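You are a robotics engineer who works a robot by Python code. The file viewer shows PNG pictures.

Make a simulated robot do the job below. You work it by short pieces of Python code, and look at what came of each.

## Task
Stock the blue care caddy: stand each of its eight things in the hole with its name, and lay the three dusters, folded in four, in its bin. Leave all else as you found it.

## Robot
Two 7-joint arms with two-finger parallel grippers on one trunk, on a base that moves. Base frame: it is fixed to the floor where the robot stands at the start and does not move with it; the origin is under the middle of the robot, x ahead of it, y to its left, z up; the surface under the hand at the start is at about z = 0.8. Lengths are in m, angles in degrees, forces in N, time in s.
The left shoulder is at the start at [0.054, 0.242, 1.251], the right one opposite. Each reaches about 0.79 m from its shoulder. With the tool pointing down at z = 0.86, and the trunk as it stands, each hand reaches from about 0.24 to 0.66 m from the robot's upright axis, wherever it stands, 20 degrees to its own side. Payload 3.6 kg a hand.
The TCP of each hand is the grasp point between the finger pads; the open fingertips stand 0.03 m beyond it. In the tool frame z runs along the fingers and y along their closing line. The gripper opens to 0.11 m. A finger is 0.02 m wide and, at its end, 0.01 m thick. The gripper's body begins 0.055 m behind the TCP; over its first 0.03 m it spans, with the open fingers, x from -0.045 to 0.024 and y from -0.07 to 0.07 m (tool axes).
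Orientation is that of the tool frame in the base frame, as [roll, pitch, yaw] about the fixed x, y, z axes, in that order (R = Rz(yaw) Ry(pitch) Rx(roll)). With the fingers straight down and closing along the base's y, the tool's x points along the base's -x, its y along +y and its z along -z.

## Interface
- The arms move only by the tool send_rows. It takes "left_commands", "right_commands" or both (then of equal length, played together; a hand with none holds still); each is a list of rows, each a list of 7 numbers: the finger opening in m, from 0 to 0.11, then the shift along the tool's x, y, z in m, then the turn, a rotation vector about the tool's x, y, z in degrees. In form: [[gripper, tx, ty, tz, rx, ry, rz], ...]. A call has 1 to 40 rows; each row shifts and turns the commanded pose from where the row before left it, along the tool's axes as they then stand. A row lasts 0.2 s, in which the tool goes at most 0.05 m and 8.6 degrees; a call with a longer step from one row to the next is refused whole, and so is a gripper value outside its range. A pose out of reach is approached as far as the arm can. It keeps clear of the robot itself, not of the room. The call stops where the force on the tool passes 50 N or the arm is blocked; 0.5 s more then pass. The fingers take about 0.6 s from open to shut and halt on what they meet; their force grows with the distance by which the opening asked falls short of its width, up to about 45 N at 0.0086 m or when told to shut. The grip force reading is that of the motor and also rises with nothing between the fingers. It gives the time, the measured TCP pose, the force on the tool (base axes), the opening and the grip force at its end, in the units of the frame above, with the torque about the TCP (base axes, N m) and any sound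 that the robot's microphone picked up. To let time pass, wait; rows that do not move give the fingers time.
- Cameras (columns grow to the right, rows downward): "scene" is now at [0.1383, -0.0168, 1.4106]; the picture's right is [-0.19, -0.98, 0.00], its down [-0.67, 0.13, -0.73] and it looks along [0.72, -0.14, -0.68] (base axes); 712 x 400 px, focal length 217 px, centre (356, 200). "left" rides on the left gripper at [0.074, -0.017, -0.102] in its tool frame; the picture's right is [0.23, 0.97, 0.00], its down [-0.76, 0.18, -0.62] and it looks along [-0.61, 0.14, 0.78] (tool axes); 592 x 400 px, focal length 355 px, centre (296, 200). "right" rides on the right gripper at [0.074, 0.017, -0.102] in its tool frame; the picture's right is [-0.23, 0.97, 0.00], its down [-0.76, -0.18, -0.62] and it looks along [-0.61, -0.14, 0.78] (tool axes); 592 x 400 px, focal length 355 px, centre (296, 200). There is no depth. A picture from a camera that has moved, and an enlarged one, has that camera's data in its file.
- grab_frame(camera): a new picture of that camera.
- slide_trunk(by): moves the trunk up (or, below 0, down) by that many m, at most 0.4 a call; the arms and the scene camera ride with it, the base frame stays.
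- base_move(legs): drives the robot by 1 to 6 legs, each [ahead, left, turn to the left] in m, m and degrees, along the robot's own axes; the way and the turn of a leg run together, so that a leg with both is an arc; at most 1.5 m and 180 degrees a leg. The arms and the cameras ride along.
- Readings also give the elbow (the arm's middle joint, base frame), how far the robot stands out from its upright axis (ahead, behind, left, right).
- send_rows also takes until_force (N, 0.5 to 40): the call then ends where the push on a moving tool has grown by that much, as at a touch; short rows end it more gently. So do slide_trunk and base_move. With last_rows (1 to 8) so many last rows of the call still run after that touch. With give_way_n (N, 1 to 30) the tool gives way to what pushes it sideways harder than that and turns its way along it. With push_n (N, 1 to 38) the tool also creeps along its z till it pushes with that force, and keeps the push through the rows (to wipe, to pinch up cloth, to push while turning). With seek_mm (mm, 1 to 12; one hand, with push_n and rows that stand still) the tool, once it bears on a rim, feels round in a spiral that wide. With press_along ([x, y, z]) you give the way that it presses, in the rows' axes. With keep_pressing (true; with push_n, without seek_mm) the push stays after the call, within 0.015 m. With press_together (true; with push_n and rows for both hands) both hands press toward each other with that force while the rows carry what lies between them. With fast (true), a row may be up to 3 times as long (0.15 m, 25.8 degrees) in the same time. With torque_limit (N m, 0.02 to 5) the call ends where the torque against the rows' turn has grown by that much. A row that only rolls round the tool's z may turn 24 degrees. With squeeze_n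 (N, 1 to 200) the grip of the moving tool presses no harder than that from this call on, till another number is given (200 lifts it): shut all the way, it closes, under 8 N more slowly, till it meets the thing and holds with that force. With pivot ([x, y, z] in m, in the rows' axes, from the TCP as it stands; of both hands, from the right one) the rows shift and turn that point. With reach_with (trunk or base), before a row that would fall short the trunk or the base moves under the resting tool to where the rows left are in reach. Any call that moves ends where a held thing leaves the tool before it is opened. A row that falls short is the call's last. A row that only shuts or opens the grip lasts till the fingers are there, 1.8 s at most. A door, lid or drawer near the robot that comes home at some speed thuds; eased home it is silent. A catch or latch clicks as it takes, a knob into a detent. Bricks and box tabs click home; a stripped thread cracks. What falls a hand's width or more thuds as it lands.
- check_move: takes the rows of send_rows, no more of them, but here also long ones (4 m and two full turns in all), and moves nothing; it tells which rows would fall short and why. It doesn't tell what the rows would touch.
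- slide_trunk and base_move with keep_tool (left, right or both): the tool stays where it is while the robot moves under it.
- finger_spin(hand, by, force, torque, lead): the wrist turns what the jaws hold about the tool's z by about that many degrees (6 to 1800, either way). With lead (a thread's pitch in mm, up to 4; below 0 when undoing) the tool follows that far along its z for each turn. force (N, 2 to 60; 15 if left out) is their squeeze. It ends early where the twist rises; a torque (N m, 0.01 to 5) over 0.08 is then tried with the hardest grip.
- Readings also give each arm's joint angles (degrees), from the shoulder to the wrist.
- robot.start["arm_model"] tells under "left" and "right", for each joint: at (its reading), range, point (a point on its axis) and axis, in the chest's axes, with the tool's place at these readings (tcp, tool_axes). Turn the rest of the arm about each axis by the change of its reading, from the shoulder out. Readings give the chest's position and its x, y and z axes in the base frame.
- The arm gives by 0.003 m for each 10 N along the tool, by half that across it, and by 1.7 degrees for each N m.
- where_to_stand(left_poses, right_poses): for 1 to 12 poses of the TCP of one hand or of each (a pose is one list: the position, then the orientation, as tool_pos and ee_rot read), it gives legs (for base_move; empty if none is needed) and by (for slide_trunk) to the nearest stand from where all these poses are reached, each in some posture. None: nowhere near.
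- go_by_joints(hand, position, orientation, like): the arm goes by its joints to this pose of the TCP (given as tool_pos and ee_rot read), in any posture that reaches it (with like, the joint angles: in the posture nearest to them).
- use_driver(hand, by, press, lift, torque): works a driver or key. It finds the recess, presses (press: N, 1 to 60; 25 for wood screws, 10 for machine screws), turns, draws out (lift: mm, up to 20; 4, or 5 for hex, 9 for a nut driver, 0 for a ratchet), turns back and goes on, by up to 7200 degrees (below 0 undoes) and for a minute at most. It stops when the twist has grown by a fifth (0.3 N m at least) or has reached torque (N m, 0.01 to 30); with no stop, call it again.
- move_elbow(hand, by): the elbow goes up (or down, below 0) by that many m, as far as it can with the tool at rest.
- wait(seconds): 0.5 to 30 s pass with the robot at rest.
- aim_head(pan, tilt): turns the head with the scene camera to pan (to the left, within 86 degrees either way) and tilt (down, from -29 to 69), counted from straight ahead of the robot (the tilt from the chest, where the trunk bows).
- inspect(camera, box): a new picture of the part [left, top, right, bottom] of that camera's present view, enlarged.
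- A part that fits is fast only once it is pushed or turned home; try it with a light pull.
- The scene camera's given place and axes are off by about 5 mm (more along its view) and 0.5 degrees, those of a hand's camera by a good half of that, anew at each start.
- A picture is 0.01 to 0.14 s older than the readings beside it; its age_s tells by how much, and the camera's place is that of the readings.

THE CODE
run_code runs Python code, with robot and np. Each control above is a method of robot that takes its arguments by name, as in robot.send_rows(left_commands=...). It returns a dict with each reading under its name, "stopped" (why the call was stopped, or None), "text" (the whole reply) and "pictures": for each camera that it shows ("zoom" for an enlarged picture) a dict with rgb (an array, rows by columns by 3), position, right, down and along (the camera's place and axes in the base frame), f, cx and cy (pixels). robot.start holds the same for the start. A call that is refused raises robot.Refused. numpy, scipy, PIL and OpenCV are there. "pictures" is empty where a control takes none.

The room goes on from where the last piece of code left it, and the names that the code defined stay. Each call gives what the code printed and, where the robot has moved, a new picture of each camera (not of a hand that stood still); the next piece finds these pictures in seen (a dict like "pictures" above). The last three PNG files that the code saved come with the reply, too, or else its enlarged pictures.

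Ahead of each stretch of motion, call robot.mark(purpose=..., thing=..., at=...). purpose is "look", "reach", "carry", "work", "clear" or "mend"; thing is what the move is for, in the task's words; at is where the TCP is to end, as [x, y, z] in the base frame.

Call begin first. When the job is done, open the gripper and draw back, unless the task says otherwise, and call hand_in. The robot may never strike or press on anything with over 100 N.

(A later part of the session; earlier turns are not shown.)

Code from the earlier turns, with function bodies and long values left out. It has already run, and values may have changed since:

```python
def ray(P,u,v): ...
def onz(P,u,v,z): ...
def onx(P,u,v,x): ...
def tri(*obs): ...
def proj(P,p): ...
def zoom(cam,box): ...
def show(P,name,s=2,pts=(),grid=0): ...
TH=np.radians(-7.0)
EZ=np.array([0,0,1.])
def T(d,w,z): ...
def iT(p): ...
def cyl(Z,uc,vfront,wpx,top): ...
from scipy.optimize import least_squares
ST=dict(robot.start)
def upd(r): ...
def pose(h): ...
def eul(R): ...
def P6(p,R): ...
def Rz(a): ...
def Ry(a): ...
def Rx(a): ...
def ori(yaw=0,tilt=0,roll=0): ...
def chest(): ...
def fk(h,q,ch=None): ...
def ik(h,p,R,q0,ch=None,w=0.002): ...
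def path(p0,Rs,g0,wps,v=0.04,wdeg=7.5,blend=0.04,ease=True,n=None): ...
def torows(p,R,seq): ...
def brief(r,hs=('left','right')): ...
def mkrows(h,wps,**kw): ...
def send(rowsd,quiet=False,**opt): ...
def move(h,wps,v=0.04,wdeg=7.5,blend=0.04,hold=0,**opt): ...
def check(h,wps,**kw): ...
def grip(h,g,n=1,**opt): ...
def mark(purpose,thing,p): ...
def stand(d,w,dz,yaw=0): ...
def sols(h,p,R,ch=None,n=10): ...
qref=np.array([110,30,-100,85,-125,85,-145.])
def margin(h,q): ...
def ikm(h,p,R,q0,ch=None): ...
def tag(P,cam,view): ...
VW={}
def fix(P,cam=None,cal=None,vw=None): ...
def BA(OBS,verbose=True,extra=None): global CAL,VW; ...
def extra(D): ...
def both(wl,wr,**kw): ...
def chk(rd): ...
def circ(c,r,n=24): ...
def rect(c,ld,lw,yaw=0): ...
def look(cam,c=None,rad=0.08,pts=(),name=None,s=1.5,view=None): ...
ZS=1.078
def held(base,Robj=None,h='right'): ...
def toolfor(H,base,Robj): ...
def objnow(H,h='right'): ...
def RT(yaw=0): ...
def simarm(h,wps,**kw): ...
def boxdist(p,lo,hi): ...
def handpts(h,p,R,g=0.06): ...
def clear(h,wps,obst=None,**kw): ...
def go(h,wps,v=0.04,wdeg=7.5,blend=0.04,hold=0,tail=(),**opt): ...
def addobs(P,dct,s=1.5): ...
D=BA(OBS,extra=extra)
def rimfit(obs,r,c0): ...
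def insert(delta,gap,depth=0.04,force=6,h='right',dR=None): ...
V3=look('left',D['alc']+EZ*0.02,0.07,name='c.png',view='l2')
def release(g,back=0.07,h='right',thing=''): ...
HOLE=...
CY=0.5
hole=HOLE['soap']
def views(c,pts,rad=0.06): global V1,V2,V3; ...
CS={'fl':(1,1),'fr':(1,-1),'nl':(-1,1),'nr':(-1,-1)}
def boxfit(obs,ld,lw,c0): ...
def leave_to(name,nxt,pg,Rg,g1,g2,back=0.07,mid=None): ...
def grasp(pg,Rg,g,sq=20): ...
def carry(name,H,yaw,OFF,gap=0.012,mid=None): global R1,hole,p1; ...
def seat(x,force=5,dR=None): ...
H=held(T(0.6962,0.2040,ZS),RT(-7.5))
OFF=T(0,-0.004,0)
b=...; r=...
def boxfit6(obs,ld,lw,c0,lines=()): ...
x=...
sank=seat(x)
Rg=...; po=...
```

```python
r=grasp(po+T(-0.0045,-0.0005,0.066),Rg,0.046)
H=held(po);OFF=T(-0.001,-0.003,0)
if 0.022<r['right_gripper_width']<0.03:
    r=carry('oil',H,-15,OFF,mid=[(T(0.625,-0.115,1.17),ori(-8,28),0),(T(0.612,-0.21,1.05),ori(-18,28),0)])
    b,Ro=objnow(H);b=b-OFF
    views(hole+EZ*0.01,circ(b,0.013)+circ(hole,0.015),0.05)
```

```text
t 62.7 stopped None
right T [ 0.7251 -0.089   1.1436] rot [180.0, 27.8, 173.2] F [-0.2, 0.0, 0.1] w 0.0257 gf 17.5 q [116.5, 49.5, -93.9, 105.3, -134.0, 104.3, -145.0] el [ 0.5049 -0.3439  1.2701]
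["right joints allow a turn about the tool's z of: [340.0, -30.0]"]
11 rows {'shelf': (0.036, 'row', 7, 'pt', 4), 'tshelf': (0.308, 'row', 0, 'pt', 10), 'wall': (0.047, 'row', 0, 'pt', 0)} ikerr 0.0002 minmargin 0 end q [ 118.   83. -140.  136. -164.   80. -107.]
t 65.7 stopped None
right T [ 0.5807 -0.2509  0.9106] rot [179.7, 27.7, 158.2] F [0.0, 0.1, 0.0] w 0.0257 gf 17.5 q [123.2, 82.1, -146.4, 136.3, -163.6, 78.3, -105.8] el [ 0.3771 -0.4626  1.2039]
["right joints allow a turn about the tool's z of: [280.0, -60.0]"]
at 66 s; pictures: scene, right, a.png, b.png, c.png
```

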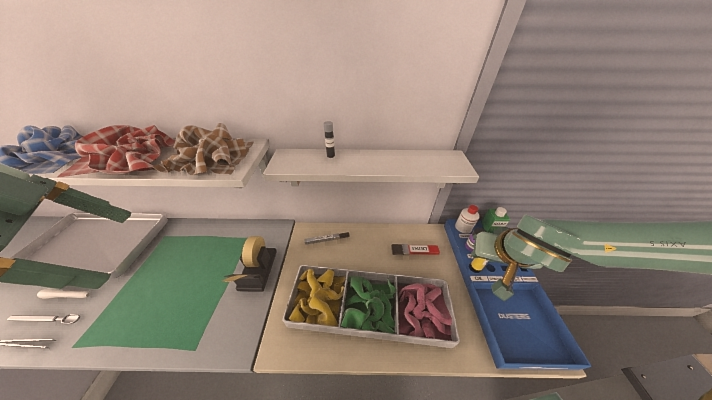

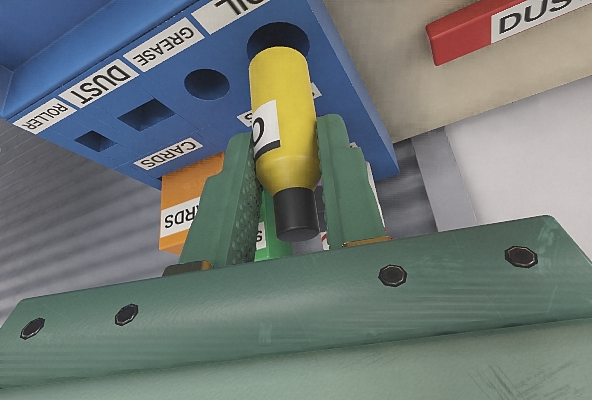

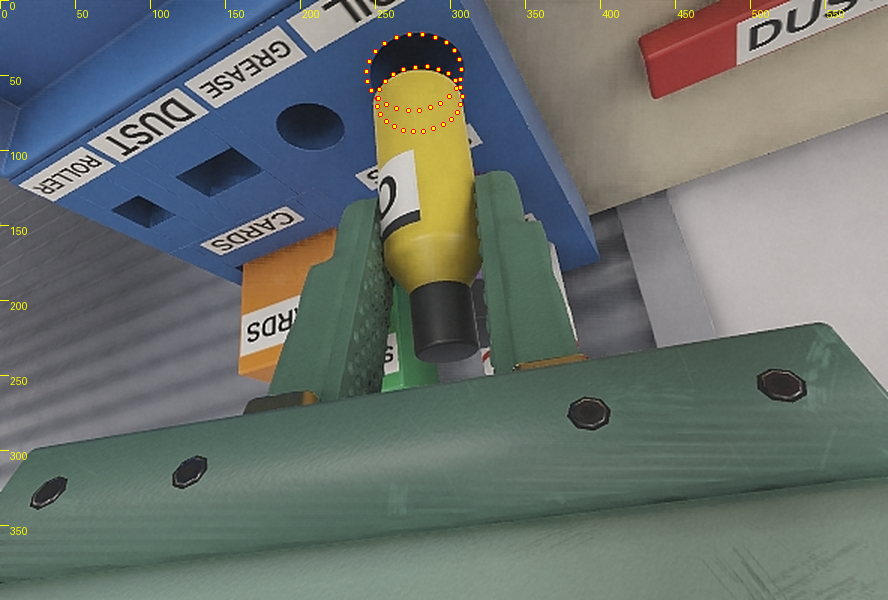

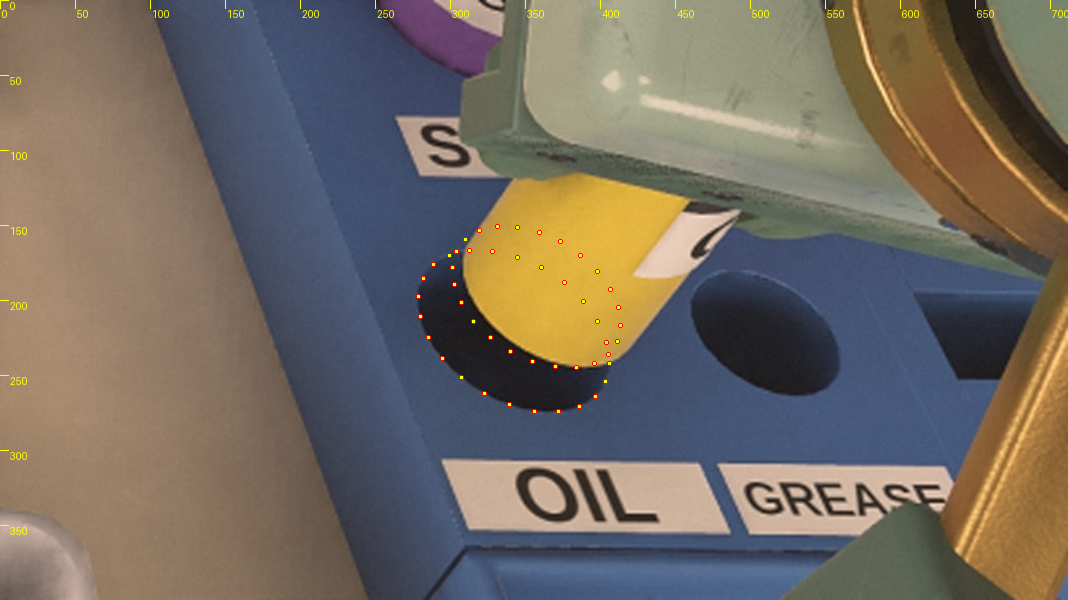

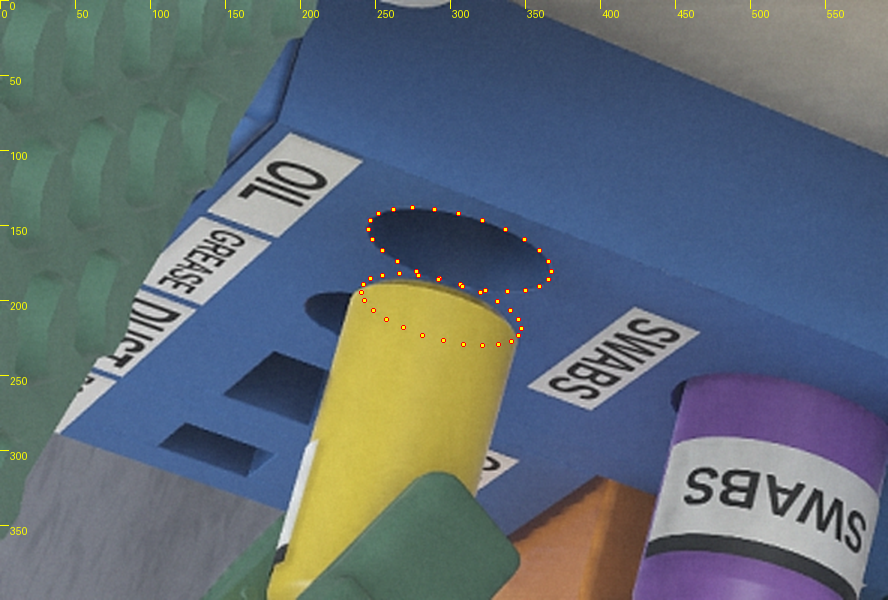

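```python
x,e=rimfit([(V2,[(463,262),(472,300),(500,335),(545,360),(585,367),(615,360)]),(V3,[(353,293),(370,282),(400,280),(445,288),(490,307),(514,330)])],0.0132,b)
print(iT(x),e,iT(b),iT(hole))
p,R=pose('right')
for yw in (0,8,15,-10):
    dR=Rz(yw);p2=x+dR@(p-x)+(hole-x)*[1,1,0]
    wps=[(p2-EZ*0.004,dR@R,0),(p2-EZ*0.046,dR@R,0)]
    print(yw);check('right',wps,v=0.01);print(simarm('right',wps,v=0.01)[-1][0].round())
```

```text
[ 0.5858 -0.2507  0.8459] [0.5 0.3 0.2 0.9 0.7 0.2 0.8 0.5 0.5 0.4 0.1 0.4] [ 0.5862 -0.2491  0.845 ] [ 0.5868 -0.2501  0.8331]
0
right hand would fall short: row 3, 5 (row 3: joint 3, 5 at its end (1 is at the shoulder); short by 0.011 m and 1.0 degrees; another posture of the arm reaches the last pose; with reach_with the robot looks for a place from which the rows are in reach)
[ 115.   75. -147.  130. -164.   69.  -96.]
8
right hand would fall short: row 5 (row 5: joint 3, 5 at its end (1 is at the shoulder); short by 0.01 m and 1.0 degrees; another posture of the arm reaches the last pose; with reach_with the robot looks for a place from which the rows are in reach)
[ 114.   80. -146.  130. -164.   64. -105.]
15
right hand would fall short: row 8 (row 8: joint 5 at its end (1 is at the shoulder); short by 0.005 m and 1.0 degrees; another posture of the arm reaches the last pose; with reach_with the robot looks for a place from which the rows are in reach)
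[  63.   86.  -92.  130. -164.   64. -120.]
-10
right hand would fall short: row 4, 6 (row 4: joint 3, 5 at its end (1 is at the shoulder); short by 0.01 m and 1.0 degrees; another posture of the arm reaches the last pose; with reach_with the robot looks for a place from which the rows are in reach)
[ 114.   70. -147.  130. -164.   75.  -85.]
at 66 s; pictures: scene
```

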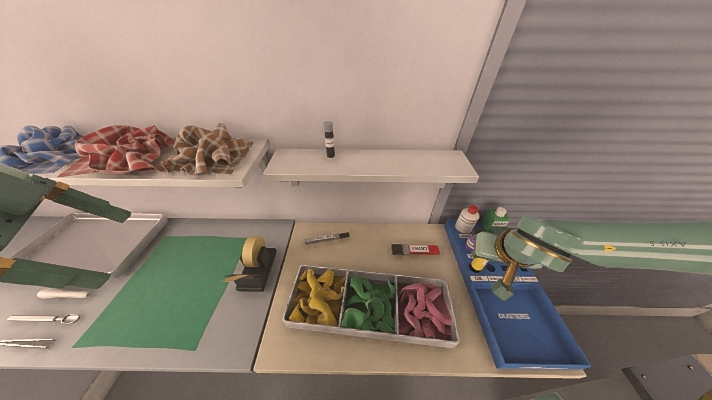

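```python
def stand2(d,w,dz,yaw):
    a=5.46+(-dz)*44.;Rb=Rz(np.degrees(TH)+yaw)
    return Rb@np.array([0.037-dz*0.26,0.0005,1.2527+dz])+T(d,w,0),Rb@Ry(a)
print(stand2(*iT(np.array([0.1345,0.0273,0]))[:2],-0.05,12.3),chest(),iT(np.array([0.1345,0.0273,0])))
qn=np.array(ST['right_joint angles'])
tests={'hoil':(T(0.581,-0.251,0.866),ori(-15,28)),'hoil0':(T(0.581,-0.251,0.866),ori(0,28)),'hgr':(T(0.582,-0.293,0.866),ori(0,22)),'grease':(T(0.735,0.129,1.144),ori(20,22)),'hdust':(T(0.588,-0.336,0.90),ori(0,45)),'hrol':(T(0.588,-0.378,0.90),ori(0,45)),'rol':(T(0.707,0.14,0.815),ori(76,45)),'dust':(T(0.66,-0.09,0.815),ori(-90,45))}
for st in [(0.13,0.044,-0.05,12.3),(0.08,0.044,-0.05,12.3),(0.08,0.044,-0.1,12.3),(0.13,0.044,-0.12,12.3),(0.09,0.09,-0.1,12.3),(0.09,0.09,-0.1,0),(0.05,0.05,-0.12,5)]:
    ch=stand2(*st);print(st)
    for k,(p,R) in tests.items():
        q,e=ikm('right',p,R,np.array([100,70,-115,110,-145,65,-120.]) if k[0]=='h' else qref,ch);print('  ',k,round(e,3),np.round(q),round(margin('right',q)),iT(fk('right',q,ch)[2][3]).round(2))
```

```text
(array([0.18427087, 0.03242476, 1.2027    ]), array([[ 0.98683935, -0.09237059,  0.13272444],
       [ 0.09154632,  0.9957247 ,  0.01231247],
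       [-0.13329432,  0.        ,  0.9910765 ]])) (array([0.1848, 0.0329, 1.2028]), array([[ 0.9868, -0.0926,  0.1331],
       [ 0.0918,  0.9957,  0.0124],
       [-0.1337,  0.    ,  0.991 ]])) [0.1302 0.0435 0.    ]
(0.13, 0.044, -0.05, 12.3)
   hoil 0.008 [ 115.   75. -147.  130. -164.   70.  -96.] 0 [ 0.41 -0.45  1.21]
   hoil0 0.003 [  74.   86. -103.  130. -164.   64. -119.] 0 [ 0.36 -0.47  1.17]
   hgr 0.0 [  61.   90.  -88.  126. -150.   60. -131.] 14 [ 0.34 -0.48  1.18]
   grease 0.0 [ 123.   12. -108.   72. -105.   86. -154.] 18 [ 0.54 -0.15  1.32]
   hdust 0.006 [ 131.  121. -147.  129. -164.   52. -147.] 0 [ 0.2  -0.47  1.1 ]
   hrol 0.0 [ 114.  115. -136.  125. -163.   39. -136.] 1 [ 0.21 -0.48  1.15]
   rol 0.0 [  94.   11. -141.   69. -139.  -12. -115.] 6 [ 0.56 -0.15  1.16]
   dust 0.0 [  88.   12. -127.   68. -137.  115.  -54.] 20 [ 0.55 -0.16  1.13]
(0.08, 0.044, -0.05, 12.3)
   hoil 0.0 [  85.   76. -110.  122. -163.   74. -107.] 1 [ 0.36 -0.44  1.17]
   hoil0 0.0 [  75.   80. -100.  121. -158.   63. -123.] 6 [ 0.34 -0.46  1.16]
   hgr 0.0 [  77.   84.  -99.  116. -143.   60. -137.] 21 [ 0.32 -0.47  1.17]
   grease 0.0 [ 120.    6. -109.   55. -101.   86. -166.] 6 [ 0.49 -0.12  1.31]
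   hdust 0.007 [ 126.  102. -147.  121. -164.   45. -128.] 0 [ 0.23 -0.49  1.16]
   hrol 0.0 [ 105.  102. -130.  117. -164.   36. -122.] 0 [ 0.23 -0.49  1.18]
   rol 0.0 [  90.    6. -144.   50. -150.  -26.  -93.] 3 [ 0.5  -0.13  1.14]
   dust 0.0 [  85.    7. -125.   49. -137.  113.  -66.] 22 [ 0.5  -0.13  1.11]
(0.08, 0.044, -0.1, 12.3)
   hoil 0.0 [  91.   82. -106.  129. -160.   81. -115.] 4 [ 0.35 -0.46  1.13]
   hoil0 0.0 [  81.   86.  -96.  129. -154.   70. -130.] 10 [ 0.32 -0.47  1.13]
   hgr 0.0 [  75.   90.  -87.  123. -140.   68. -143.] 21 [ 0.31 -0.47  1.14]
   grease 0.0 [ 127.    6. -109.   54. -100.   91. -169.] 3 [ 0.49 -0.12  1.28]
   hdust 0.0 [  96.  104. -112.  129. -162.   48. -126.] 2 [ 0.23 -0.49  1.14]
   hrol 0.0 [  92.  107. -108.  123. -153.   39. -132.] 11 [ 0.21 -0.49  1.15]
   rol 0.025 [ 101.   16. -135.   76.  -90.    1. -172.] 0 [ 0.52 -0.17  1.14]
   dust 0.0 [  96.   13. -126.   65. -136.  118.  -63.] 21 [ 0.52 -0.15  1.11]
(0.13, 0.044, -0.12, 12.3)
   hoil 0.0 [  87.   89. -101.  142. -164.   87. -115.] 0 [ 0.36 -0.47  1.12]
   hoil0 0.0 [  56.   95.  -71.  141. -157.   72. -126.] 3 [ 0.34 -0.48  1.13]
   hgr 0.0 [  50.  100.  -64.  135. -140.   64. -136.] 9 [ 0.32 -0.48  1.16]
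   grease 0.0 [ 133.   12. -106.   70. -102.   94. -159.] 13 [ 0.54 -0.15  1.29]
   hdust 0.0 [ 102.  116. -114.  139. -160.   51. -135.] 4 [ 0.22 -0.48  1.12]
   hrol 0.0 [  92.  119. -106.  133. -151.   39. -137.] 11 [ 0.2  -0.48  1.14]
   rol 0.006 [ 107.   19. -135.   87.  -90.    2. -172.] 0 [ 0.58 -0.19  1.14]
   dust 0.0 [ 102.   17. -127.   84. -135.  121.  -52.] 20 [ 0.58 -0.18  1.12]
(0.09, 0.09, -0.1, 12.3)
   hoil 0.0 [  71.   90.  -86.  129. -156.   74. -120.] 8 [ 0.31 -0.43  1.14]
   hoil0 0.0 [  56.   94.  -73.  127. -148.   60. -133.] 16 [ 0.3  -0.43  1.15]
   hgr 0.0 [  38.   98.  -56.  120. -131.   56. -145.] 24 [ 0.29 -0.43  1.17]
   grease 0.0 [ 130.   16. -109.   67. -101.   90. -166.] 6 [ 0.5  -0.13  1.29]
   hdust 0.0 [  93.  109. -109.  124. -153.   38. -133.] 11 [ 0.21 -0.44  1.15]
   hrol 0.0 [  80.  111.  -99.  118. -143.   27. -135.] 21 [ 0.21 -0.44  1.17]
   rol 0.0 [ 105.   17. -145.   74. -145.  -18. -105.] 2 [ 0.53 -0.14  1.15]
   dust 0.0 [  98.   21. -127.   75. -138.  116.  -59.] 20 [ 0.53 -0.15  1.12]
(0.09, 0.09, -0.1, 0)
   hoil 0.0 [ 100.   68. -113.  120. -152.   74. -119.] 12 [ 0.32 -0.43  1.14]
   hoil0 0.0 [  97.   72. -109.  119. -146.   64. -136.] 18 [ 0.3  -0.44  1.13]
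   hgr 0.0 [ 100.   74. -111.  112. -132.   64. -150.] 22 [ 0.28 -0.44  1.14]
   grease 0.011 [ 128.   -5. -112.   49.  -90.   84. -172.] 0 [ 0.45 -0.1   1.29]
   hdust 0.0 [  75.   87.  -87.  119. -153.   44. -134.] 11 [ 0.21 -0.46  1.13]
   hrol 0.0 [  73.   90.  -86.  113. -142.   37. -142.] 22 [ 0.2  -0.46  1.14]
   rol 0.0 [  99.   -3. -145.   52. -153.  -31.  -86.] 2 [ 0.48 -0.12  1.12]
   dust 0.0 [  93.    0. -126.   53. -138.  116.  -71.] 21 [ 0.48 -0.13  1.1 ]
(0.05, 0.05, -0.12, 5)
   hoil 0.0 [ 105.   67. -114.  120. -150.   78. -118.] 14 [ 0.33 -0.45  1.13]
   hoil0 0.0 [ 102.   71. -110.  119. -145.   69. -134.] 19 [ 0.31 -0.46  1.12]
   hgr 0.0 [ 104.   74. -110.  113. -133.   69. -148.] 24 [ 0.29 -0.47  1.12]
   grease 0.026 [ 129.   -6. -114.   41.  -90.   84. -172.] 0 [ 0.43 -0.1   1.26]
   hdust 0.0 [  80.   88.  -88.  121. -154.   52. -133.] 10 [ 0.22 -0.49  1.12]
   hrol 0.0 [  73.   92.  -81.  116. -145.   44. -138.] 19 [ 0.2  -0.49  1.12]
   rol 0.045 [ 102.    6. -133.   68.  -90.    3. -172.] 0 [ 0.47 -0.17  1.12]
   dust 0.0 [  94.   -2. -125.   43. -137.  119.  -78.] 21 [ 0.46 -0.12  1.08]
at 66 s; pictures: none, as the robot has not moved
```

```python
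for st in [(0.10,0.11,-0.05,12.3),(0.10,0.13,-0.05,10),(0.09,0.13,-0.05,12.3)]:
    ch=stand2(*st);print(st)
    for k,(p,R) in tests.items():
        q,e=ikm('right',p,R,np.array([100,70,-115,110,-145,65,-120.]) if k[0]=='h' else qref,ch);print('  ',k,round(e,3),np.round(q),round(margin('right',q)),iT(fk('right',q,ch)[2][3]).round(2))
```

```text
(0.1, 0.11, -0.05, 12.3)
   hoil 0.0 [  65.   88.  -92.  122. -160.   64. -114.] 4 [ 0.32 -0.41  1.18]
   hoil0 0.0 [  60.   91.  -88.  120. -152.   51. -128.] 12 [ 0.31 -0.41  1.19]
   hgr 0.0 [  44.   93.  -70.  113. -134.   49. -144.] 28 [ 0.3  -0.41  1.2 ]
   grease 0.0 [ 124.   21. -110.   75. -103.   84. -160.] 12 [ 0.51 -0.14  1.32]
   hdust 0.0 [ 104.  108. -128.  117. -158.   32. -130.] 6 [ 0.22 -0.42  1.17]
   hrol 0.0 [  94.  108. -120.  110. -148.   22. -134.] 16 [ 0.21 -0.42  1.19]
   rol 0.0 [  94.   18. -143.   67. -145.  -20. -108.] 4 [ 0.53 -0.13  1.16]
   dust 0.0 [  88.   20. -127.   68. -139.  110.  -58.] 20 [ 0.52 -0.13  1.13]
(0.1, 0.13, -0.05, 10)
   hoil 0.0 [  68.   87.  -93.  119. -157.   62. -117.] 7 [ 0.3  -0.39  1.18]
   hoil0 0.0 [  63.   89.  -89.  117. -148.   50. -133.] 16 [ 0.29 -0.4   1.18]
   hgr 0.0 [  60.   91.  -83.  110. -131.   50. -151.] 21 [ 0.28 -0.4   1.19]
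   grease 0.0 [ 123.   20. -110.   74. -102.   83. -162.] 10 [ 0.5  -0.13  1.32]
   hdust 0.0 [  97.  103. -123.  113. -156.   28. -128.] 8 [ 0.22 -0.41  1.18]
   hrol 0.0 [  84.  103. -112.  106. -144.   18. -133.] 20 [ 0.22 -0.41  1.2 ]
   rol 0.0 [  94.   17. -143.   65. -147.  -23. -106.] 4 [ 0.52 -0.12  1.16]
   dust 0.0 [  88.   20. -127.   67. -140.  109.  -60.] 20 [ 0.51 -0.13  1.13]
(0.09, 0.13, -0.05, 12.3)
   hoil 0.0 [  64.   89.  -90.  118. -156.   60. -117.] 8 [ 0.3  -0.39  1.18]
   hoil0 0.0 [  59.   92.  -86.  117. -147.   48. -132.] 17 [ 0.29 -0.39  1.19]
   hgr 0.0 [  32.   94.  -58.  109. -128.   46. -148.] 24 [ 0.29 -0.39  1.2 ]
   grease 0.0 [ 124.   23. -111.   74. -103.   83. -162.] 10 [ 0.5  -0.13  1.32]
   hdust 0.0 [  98.  106. -123.  112. -154.   27. -130.] 10 [ 0.22 -0.4   1.18]
   hrol 0.0 [  84.  105. -113.  105. -142.   16. -134.] 22 [ 0.22 -0.4   1.2 ]
   rol 0.0 [  94.   20. -143.   65. -147.  -24. -106.] 4 [ 0.52 -0.12  1.16]
   dust 0.0 [  88.   23. -127.   67. -140.  109.  -60.] 20 [ 0.51 -0.12  1.13]
at 66 s; pictures: none, as the robot has not moved
```

```python
mark('carry','oil',p-EZ*0.042)
r=upd(robot.base_move(legs=[[-0.013,0.081,0]],keep_tool='right'));brief(r);print(r['robot x, y, heading'])
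def views(c,pts,rad=0.06,sv='s2',lv='l3'):
    global V1,V2,V3
    V1=look('right',None,rad,pts,'a.png');V2=look('scene',c,rad,pts,'b.png',view=sv);V3=look('left',c,rad,pts,'c.png',view=lv)
VW['l3']=VW['l2'].copy()
b=objnow(H)[0]-OFF
views(hole+EZ*0.01,circ(b,0.013)+circ(hole,0.015)+circ(HOLE['grease'],0.0115)+rect(HOLE['dust'],0.016,0.029,CY)+rect(HOLE['roller'],0.017,0.017,CY),0.06)
```

```text
t 68.2 stopped None
left T [0.4208 0.4958 1.1188] rot [-180.0, 30.0, 111.2] F [-0.1, 0.3, 0.0] w 0.1099 gf 0.0 q [104.0, 83.1, -80.0, 122.2, 144.1, -93.5, -5.7] el [0.1155 0.6842 1.2129]
right T [ 0.5815 -0.2519  0.9115] rot [-179.8, 28.0, 158.0] F [-0.1, 0.4, -0.6] w 0.0257 gf 16.5 q [124.6, 95.3, -140.9, 125.7, -154.8, 72.0, -127.1] el [ 0.2878 -0.4061  1.175 ]
[0.1167, 0.1067, 5.4]
at 68 s; pictures: scene, left, a.png, b.png, c.png
```

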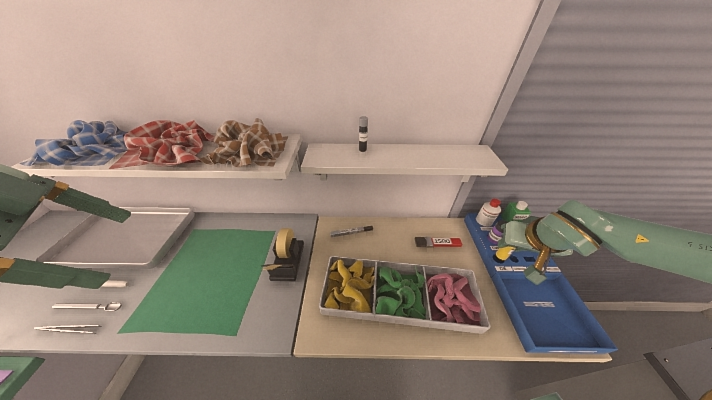

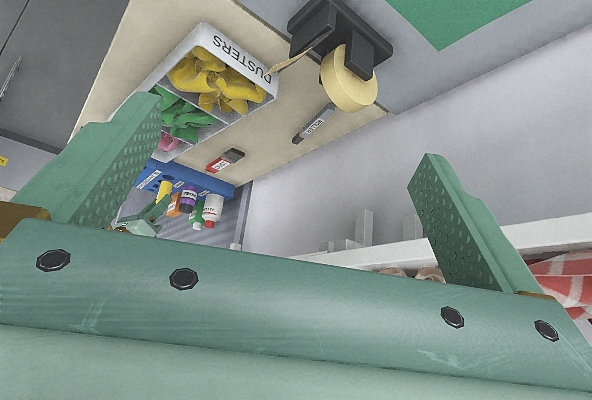

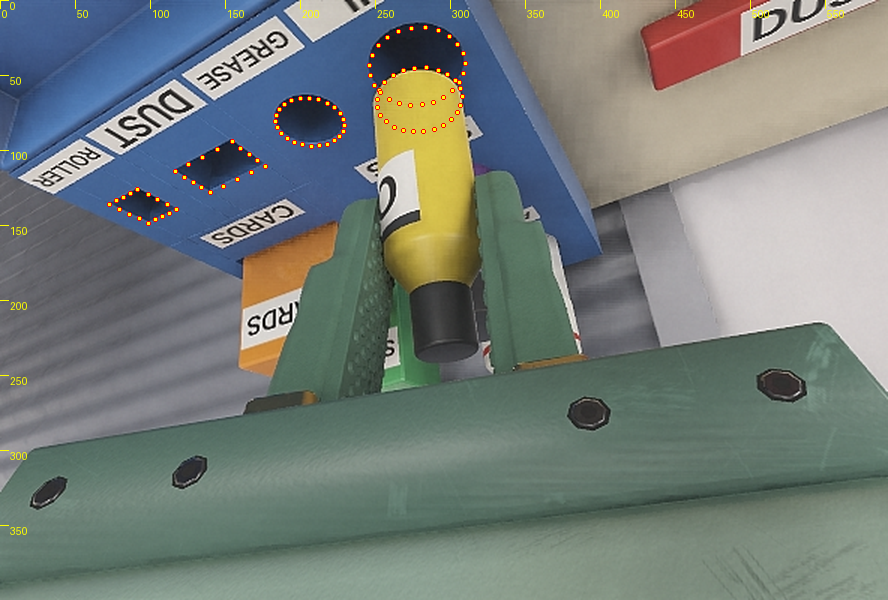

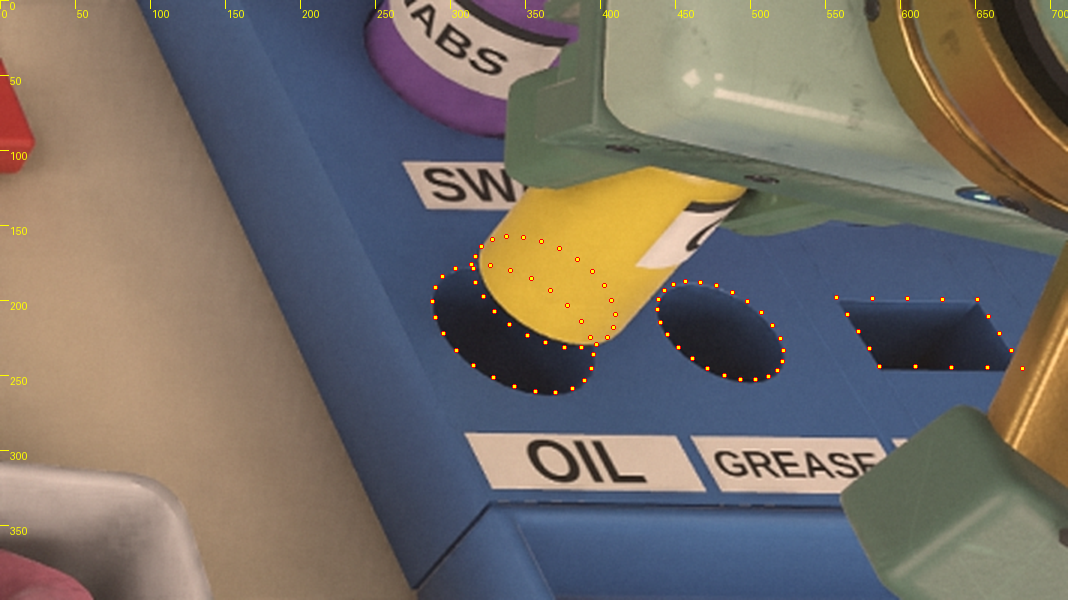

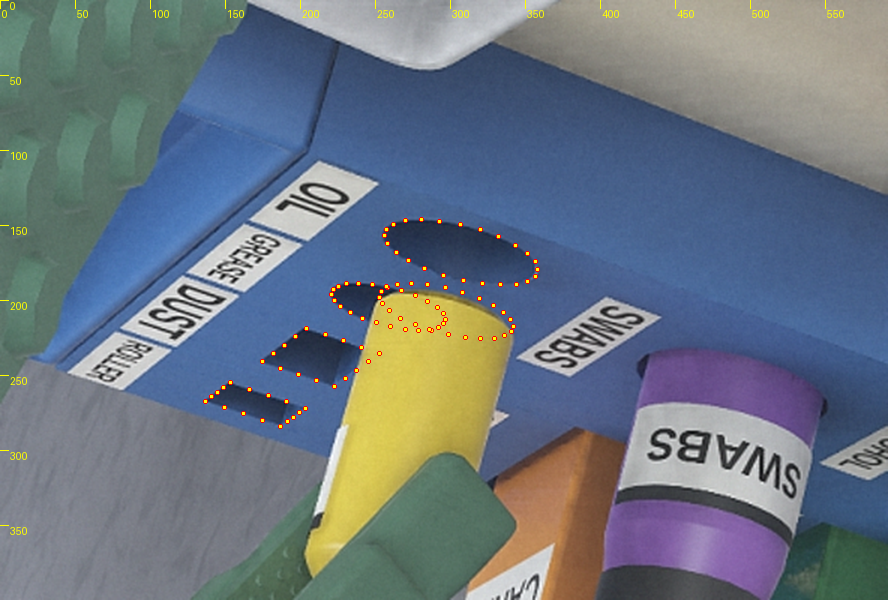

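```python
x,e=rimfit([(V2,[(479,258),(488,288),(515,318),(555,338),(590,342),(612,336)]),(V3,[(373,303),(388,293),(415,291),(450,298),(490,315),(511,333)])],0.0132,b)
print(iT(x),e,iT(b),iT(hole))
p,R=pose('right')
c=robot.check_move(right_commands=mkrows('right',[(p+(hole-x)*[1,1,0]-EZ*0.046,R,0)],v=0.006))['text'];print(c)
if 'every row' in c and np.linalg.norm((hole-x)[:2])<0.004:
    sank=seat(x)
    if sank>0.025:
        Rg=ori(10,24);po=D['grease_cap'].copy();po[2]=ZS;pg=po+EZ*0.066
        leave_to('oil','grease',pg,Rg,0.042,0.046,mid=[(T(0.56,-0.16,1.01),ori(-8,22),0.046),(T(0.61,0.07,1.185),Rg,0.046)])
        pts=circ(po,0.0095)+circ(po+EZ*0.08,0.0095)
        B1=look('right',None,pts=pts,name='a.png');B2=look('scene',pg,0.09,pts=pts,name='b.png',view='s2')
```

```text
[ 0.5872 -0.2515  0.8477] [0.5 0.5 0.3 0.9 1.2 0.3 1.8 0.9 1.1 0.3 0.7 0.2] [ 0.5872 -0.2508  0.8459] [ 0.5868 -0.2501  0.8331]
every row is in reach
t 70.7 stopped stopped in row 9 (right hand): the force on the tool changed by as much as was asked; the commanded pose now lies on the row's line, as far along as the tool got
right T [ 0.582  -0.2505  0.8689] rot [-179.8, 28.1, 158.1] F [0.0, 0.0, 2.0] w 0.0257 gf 16.9 q [115.3, 88.7, -142.4, 121.6, -158.9, 62.1, -113.4] el [ 0.3171 -0.3993  1.1859]
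["right joints allow a turn about the tool's z of: [280.0, -50.0]", "stopped in row 9 (right hand): the force on the tool changed by as much as was asked; the commanded pose now lies on the row's line, as far along as the tool got"]
sank below rim 0.0279
15 rows {'shelf': (0.071, 'row', 4, 'pt', 4), 'tshelf': (0.139, 'row', 14, 'pt', 10), 'wall': (0.035, 'row', 14, 'pt', 0)} ikerr 0.0354 minmargin 0 end q [ -61.  147.   90.   91. -124.  100. -151.]
t 74.8 stopped None
right T [0.7098 0.1232 1.209 ] rot [179.9, 24.1, -177.2] F [-0.4, 0.3, 0.4] w 0.0446 gf 0.1 q [124.1, 24.2, -96.8, 79.7, -119.5, 103.1, -154.6] el [ 0.5021 -0.1429  1.3303]
["right joints allow a turn about the tool's z of: [350.0, -20.0]"]
at 75 s; pictures: scene, right, a.png, b.png
```

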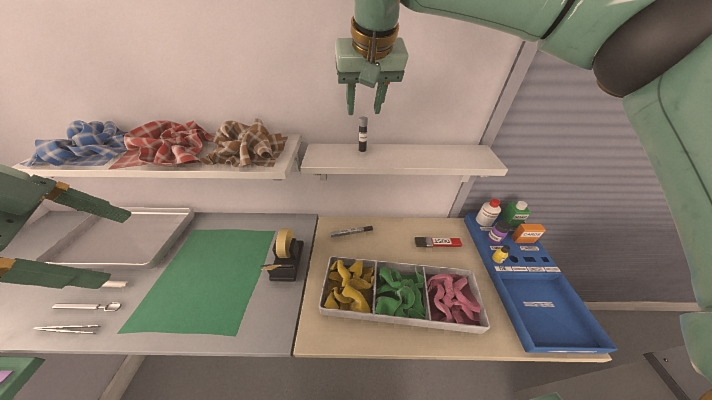

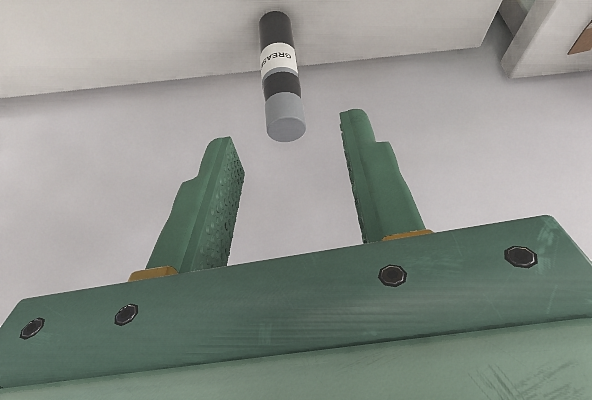

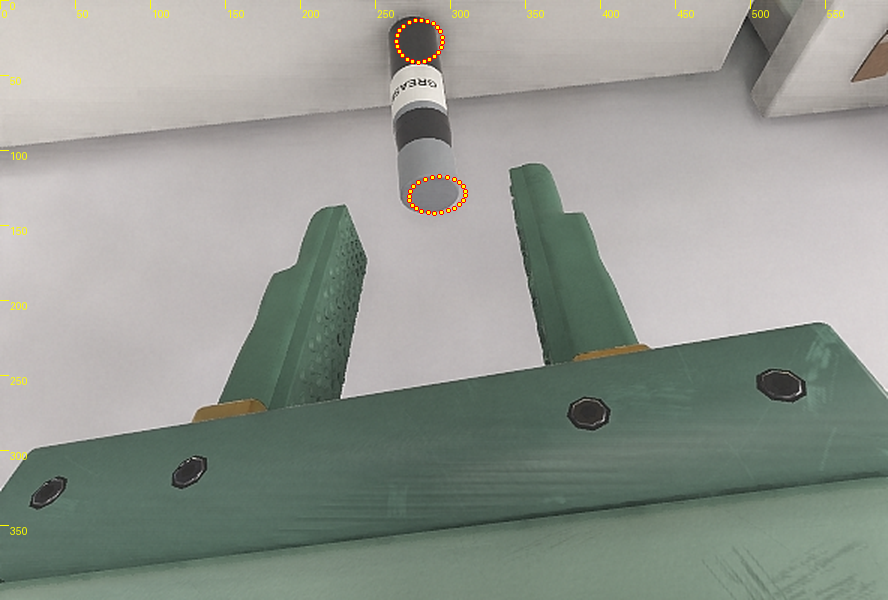

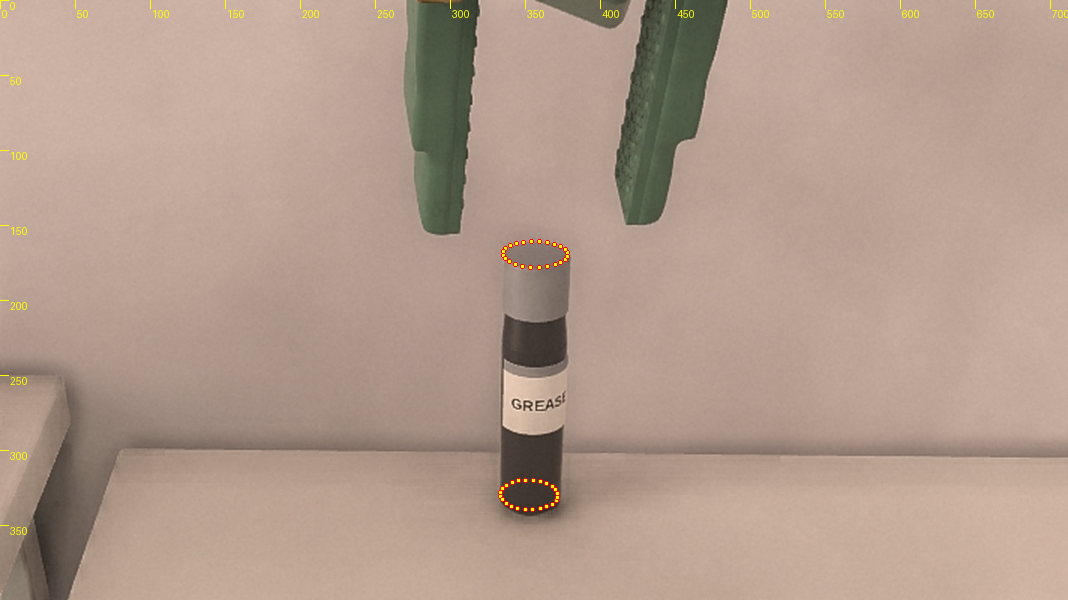

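```python
r=grasp(po+T(-0.002,-0.002,0.069),Rg,0.04)
H=held(po+T(0,-0.002,0));OFF=T(-0.001,-0.002,0)
if 0.016<r['right_gripper_width']<0.023:
    r=carry('grease',H,-15,OFF,mid=[(T(0.62,0.09,1.175),ori(5,24),0),(T(0.585,-0.17,1.04),ori(-10,24),0)])
    b,Ro=objnow(H);b=b-OFF
    views(hole+EZ*0.01,circ(b,0.0095)+circ(hole,0.0115),0.05)
```

```text
t 77.9 stopped None
right T [0.7348 0.1269 1.1469] rot [-179.9, 23.9, -177.0] F [0.1, -0.2, 0.0] w 0.0188 gf 16.5 q [117.0, 23.7, -98.2, 78.2, -121.7, 96.1, -151.8] el [ 0.5166 -0.138   1.2959]
["right joints allow a turn about the tool's z of: [340.0, -20.0]"]
15 rows {'shelf': (0.051, 'row', 10, 'pt', 4), 'tshelf': (0.112, 'row', 0, 'pt', 10), 'wall': (0.021, 'row', 0, 'pt', 0)} ikerr 0.0 minmargin 11 end q [  -7.  113.  -29.  118. -130.   32. -118.]
t 81.3 stopped None
right T [ 0.5841 -0.2952  0.913 ] rot [179.9, 23.6, 168.1] F [-0.1, -0.1, 0.0] w 0.0188 gf 16.4 q [107.9, 99.7, -121.1, 117.5, -136.1, 63.5, -152.0] el [ 0.2621 -0.4111  1.181 ]
["right joints allow a turn about the tool's z of: [330.0, -20.0]"]
at 81 s; pictures: scene, right, a.png, b.png, c.png
```

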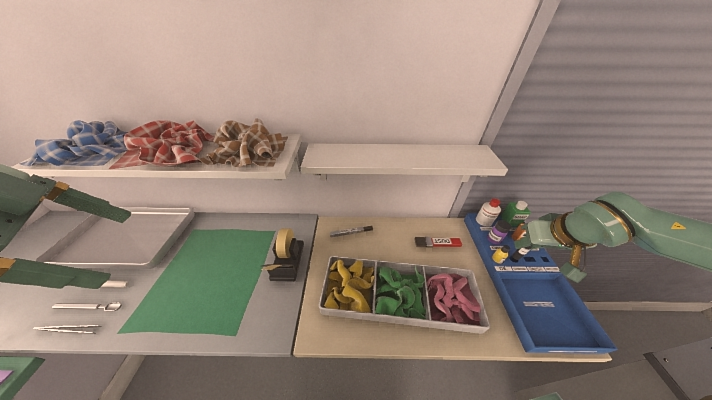

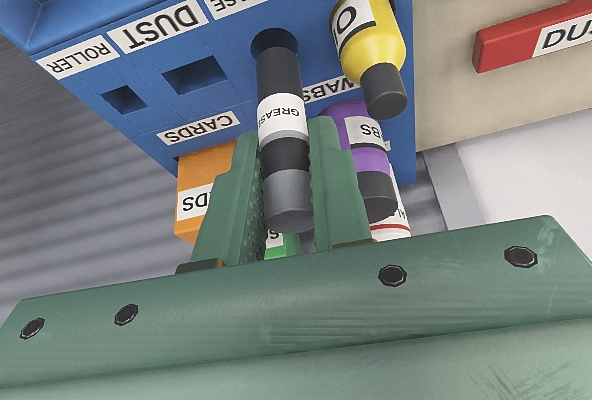

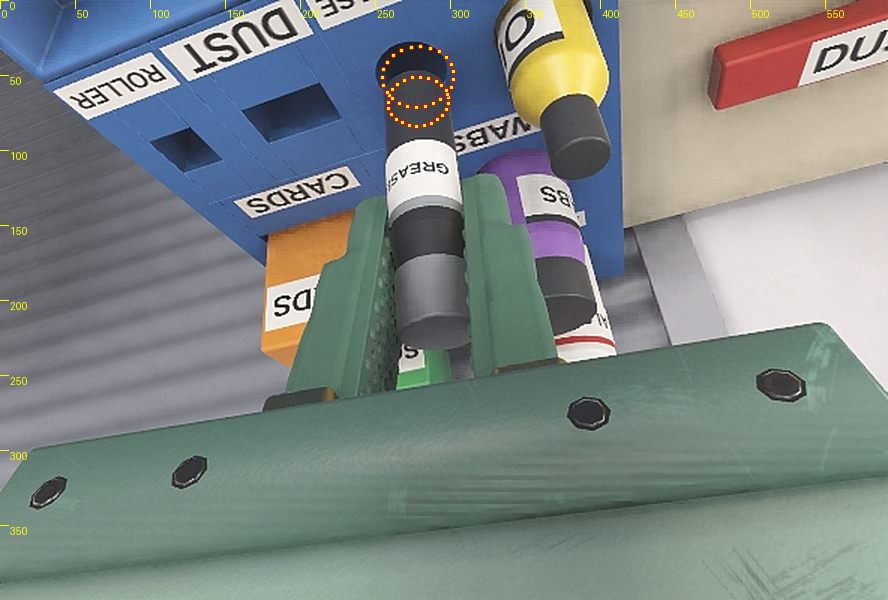

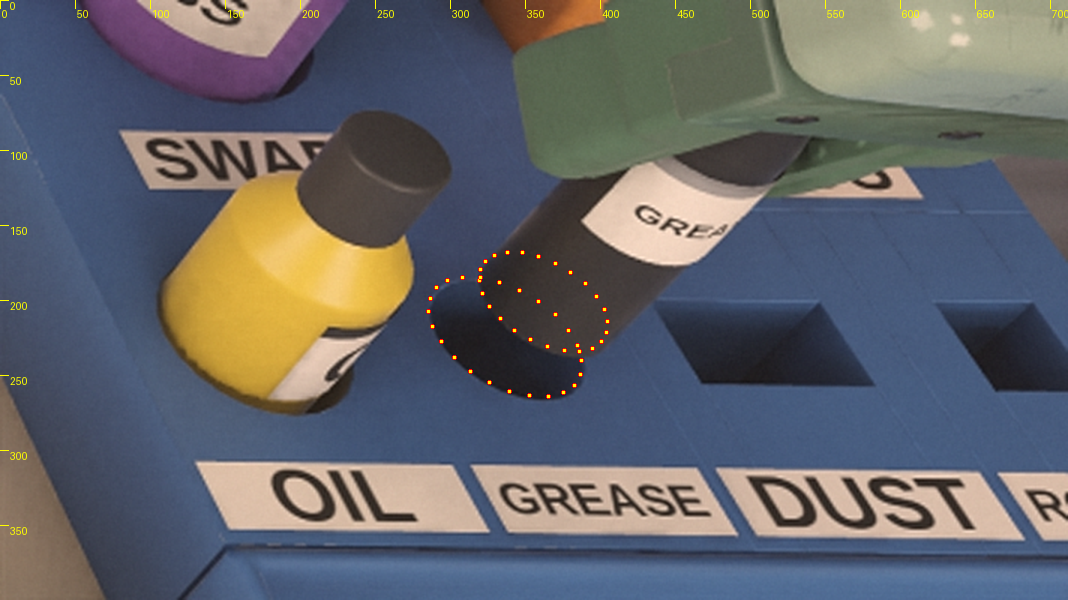

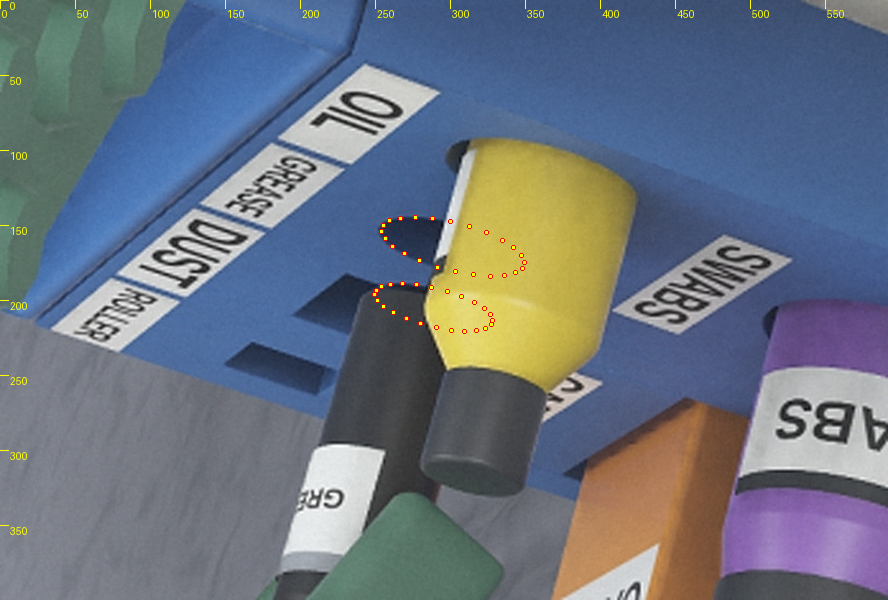

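```python
x,e=rimfit([(V2,[(479,277),(490,310),(520,337),(560,352),(590,351)]),(V3,[(359,298),(372,286),(400,283),(425,285)])],0.0098,b)
print(iT(x),e,iT(b),iT(hole))
if np.linalg.norm((hole-x)[:2])<0.004: sank=seat(x)
E1=look('scene',T(0.70,0.16,0.805),0.06,name='a.png',view='s2');E2=look('scene',T(0.66,-0.11,0.805),0.06,name='b.png',view='s2')
```

```text
[ 0.5855 -0.2924  0.8453] [0.1 0.1 0.5 1.9 2.9 3.7 0.8 1.4 2.5] [ 0.587  -0.2934  0.8441] [ 0.5872 -0.2927  0.833 ]
t 83.8 stopped stopped in row 8 (right hand): the force on the tool changed by as much as was asked; the commanded pose now lies on the row's line, as far along as the tool got
right T [ 0.5868 -0.2948  0.8717] rot [-179.9, 23.6, 168.3] F [-1.3, -1.0, 2.1] w 0.0188 gf 16.5 q [103.6, 95.0, -125.9, 113.4, -138.2, 53.8, -143.2] el [ 0.2857 -0.4072  1.1831]
["right joints allow a turn about the tool's z of: [320.0, -30.0]", "stopped in row 8 (right hand): the force on the tool changed by as much as was asked; the commanded pose now lies on the row's line, as far along as the tool got"]
sank below rim 0.029
at 84 s; pictures: scene, right, a.png, b.png
```

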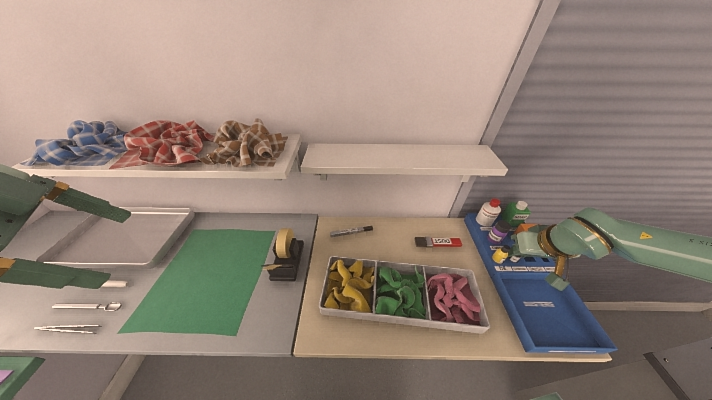

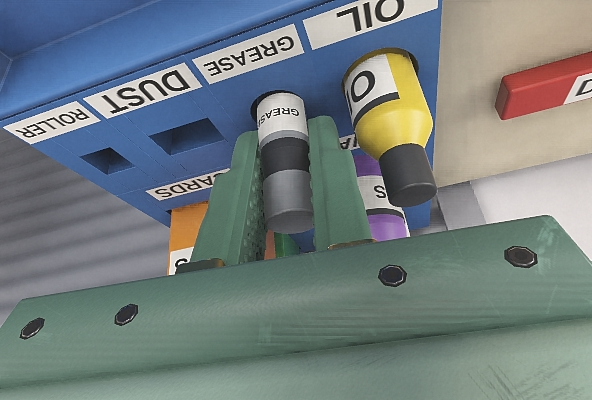

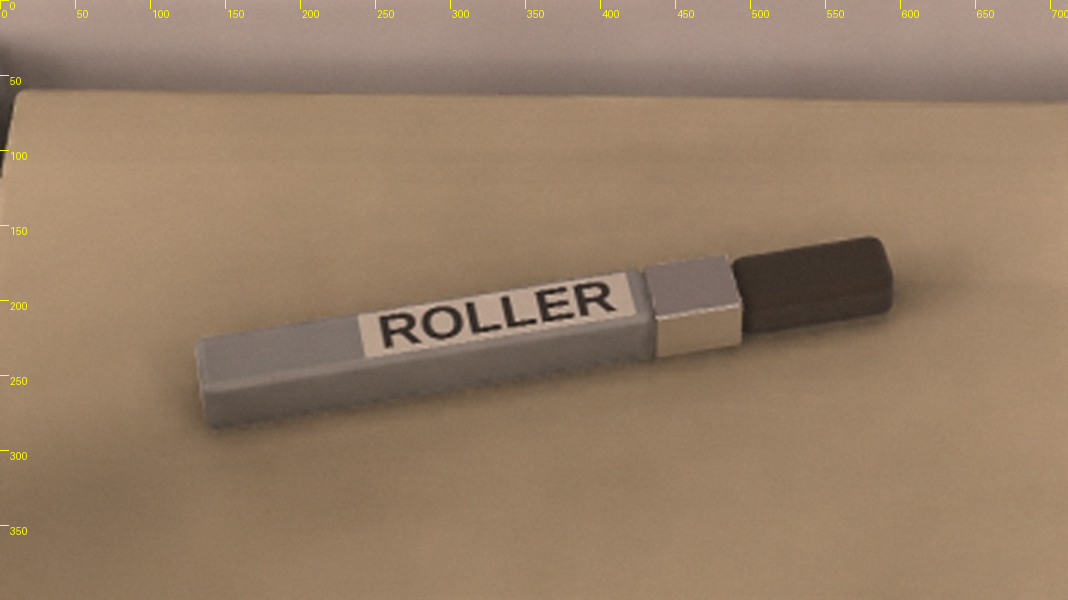

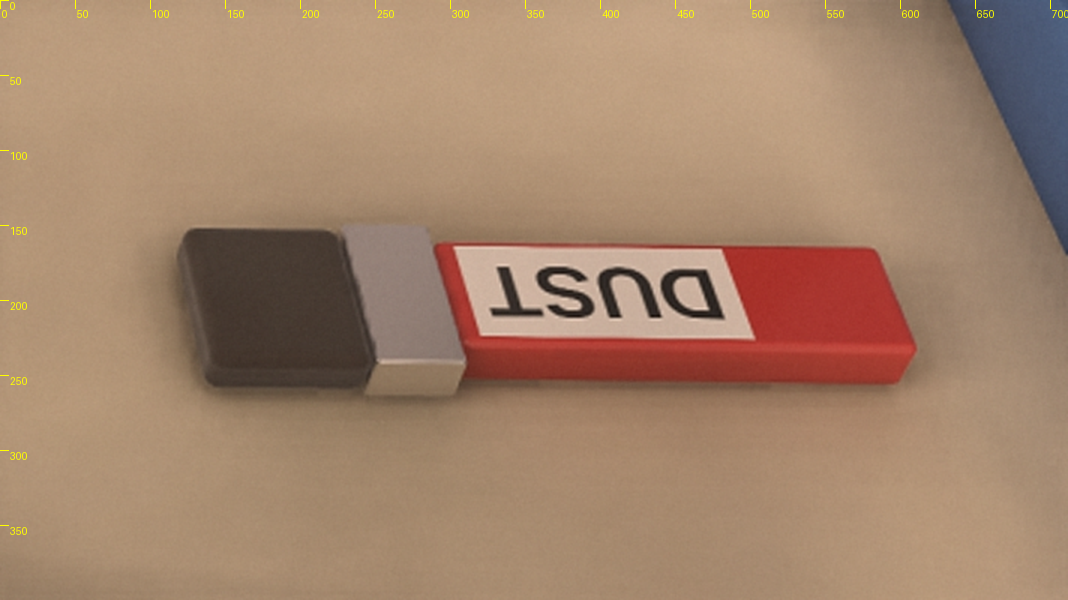

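```python
f2=fix(E2);f1=fix(E1)
bz=[iT(onz(f2,u/1.5,(v-2)/1.5,0.8098)) for u,v in [(877,248),(916,346),(434,243),(464,340),(185,229),(207,368)]]
rz=[iT(onz(f1,u/1.5,(v-2)/1.5,0.811)) for u,v in [(197,340),(203,390),(641,268),(652,315),(878,237),(893,283)]]
print(np.array(bz));print(np.array(rz))
print('ferrule near bottom',iT(onz(f2,410/1.5,393/1.5,0.7975)),'top',iT(onz(f2,420/1.5,357/1.5,0.811)))
```

```text
[[ 0.6722 -0.1805  0.8098]
 [ 0.6484 -0.1804  0.8098]
 [ 0.6713 -0.091   0.8098]
 [ 0.6477 -0.0915  0.8098]
 [ 0.6737 -0.0411  0.8098]
 [ 0.6398 -0.0394  0.8098]]
[[0.6857 0.2257 0.811 ]
 [0.6735 0.2232 0.811 ]
 [0.7061 0.1386 0.811 ]
 [0.6942 0.1362 0.811 ]
 [0.7154 0.0908 0.811 ]
 [0.7035 0.0882 0.811 ]]
ferrule near bottom [ 0.643  -0.0827  0.7975] top [ 0.6421 -0.0813  0.811 ]
at 84 s; pictures: none, as the robot has not moved
```

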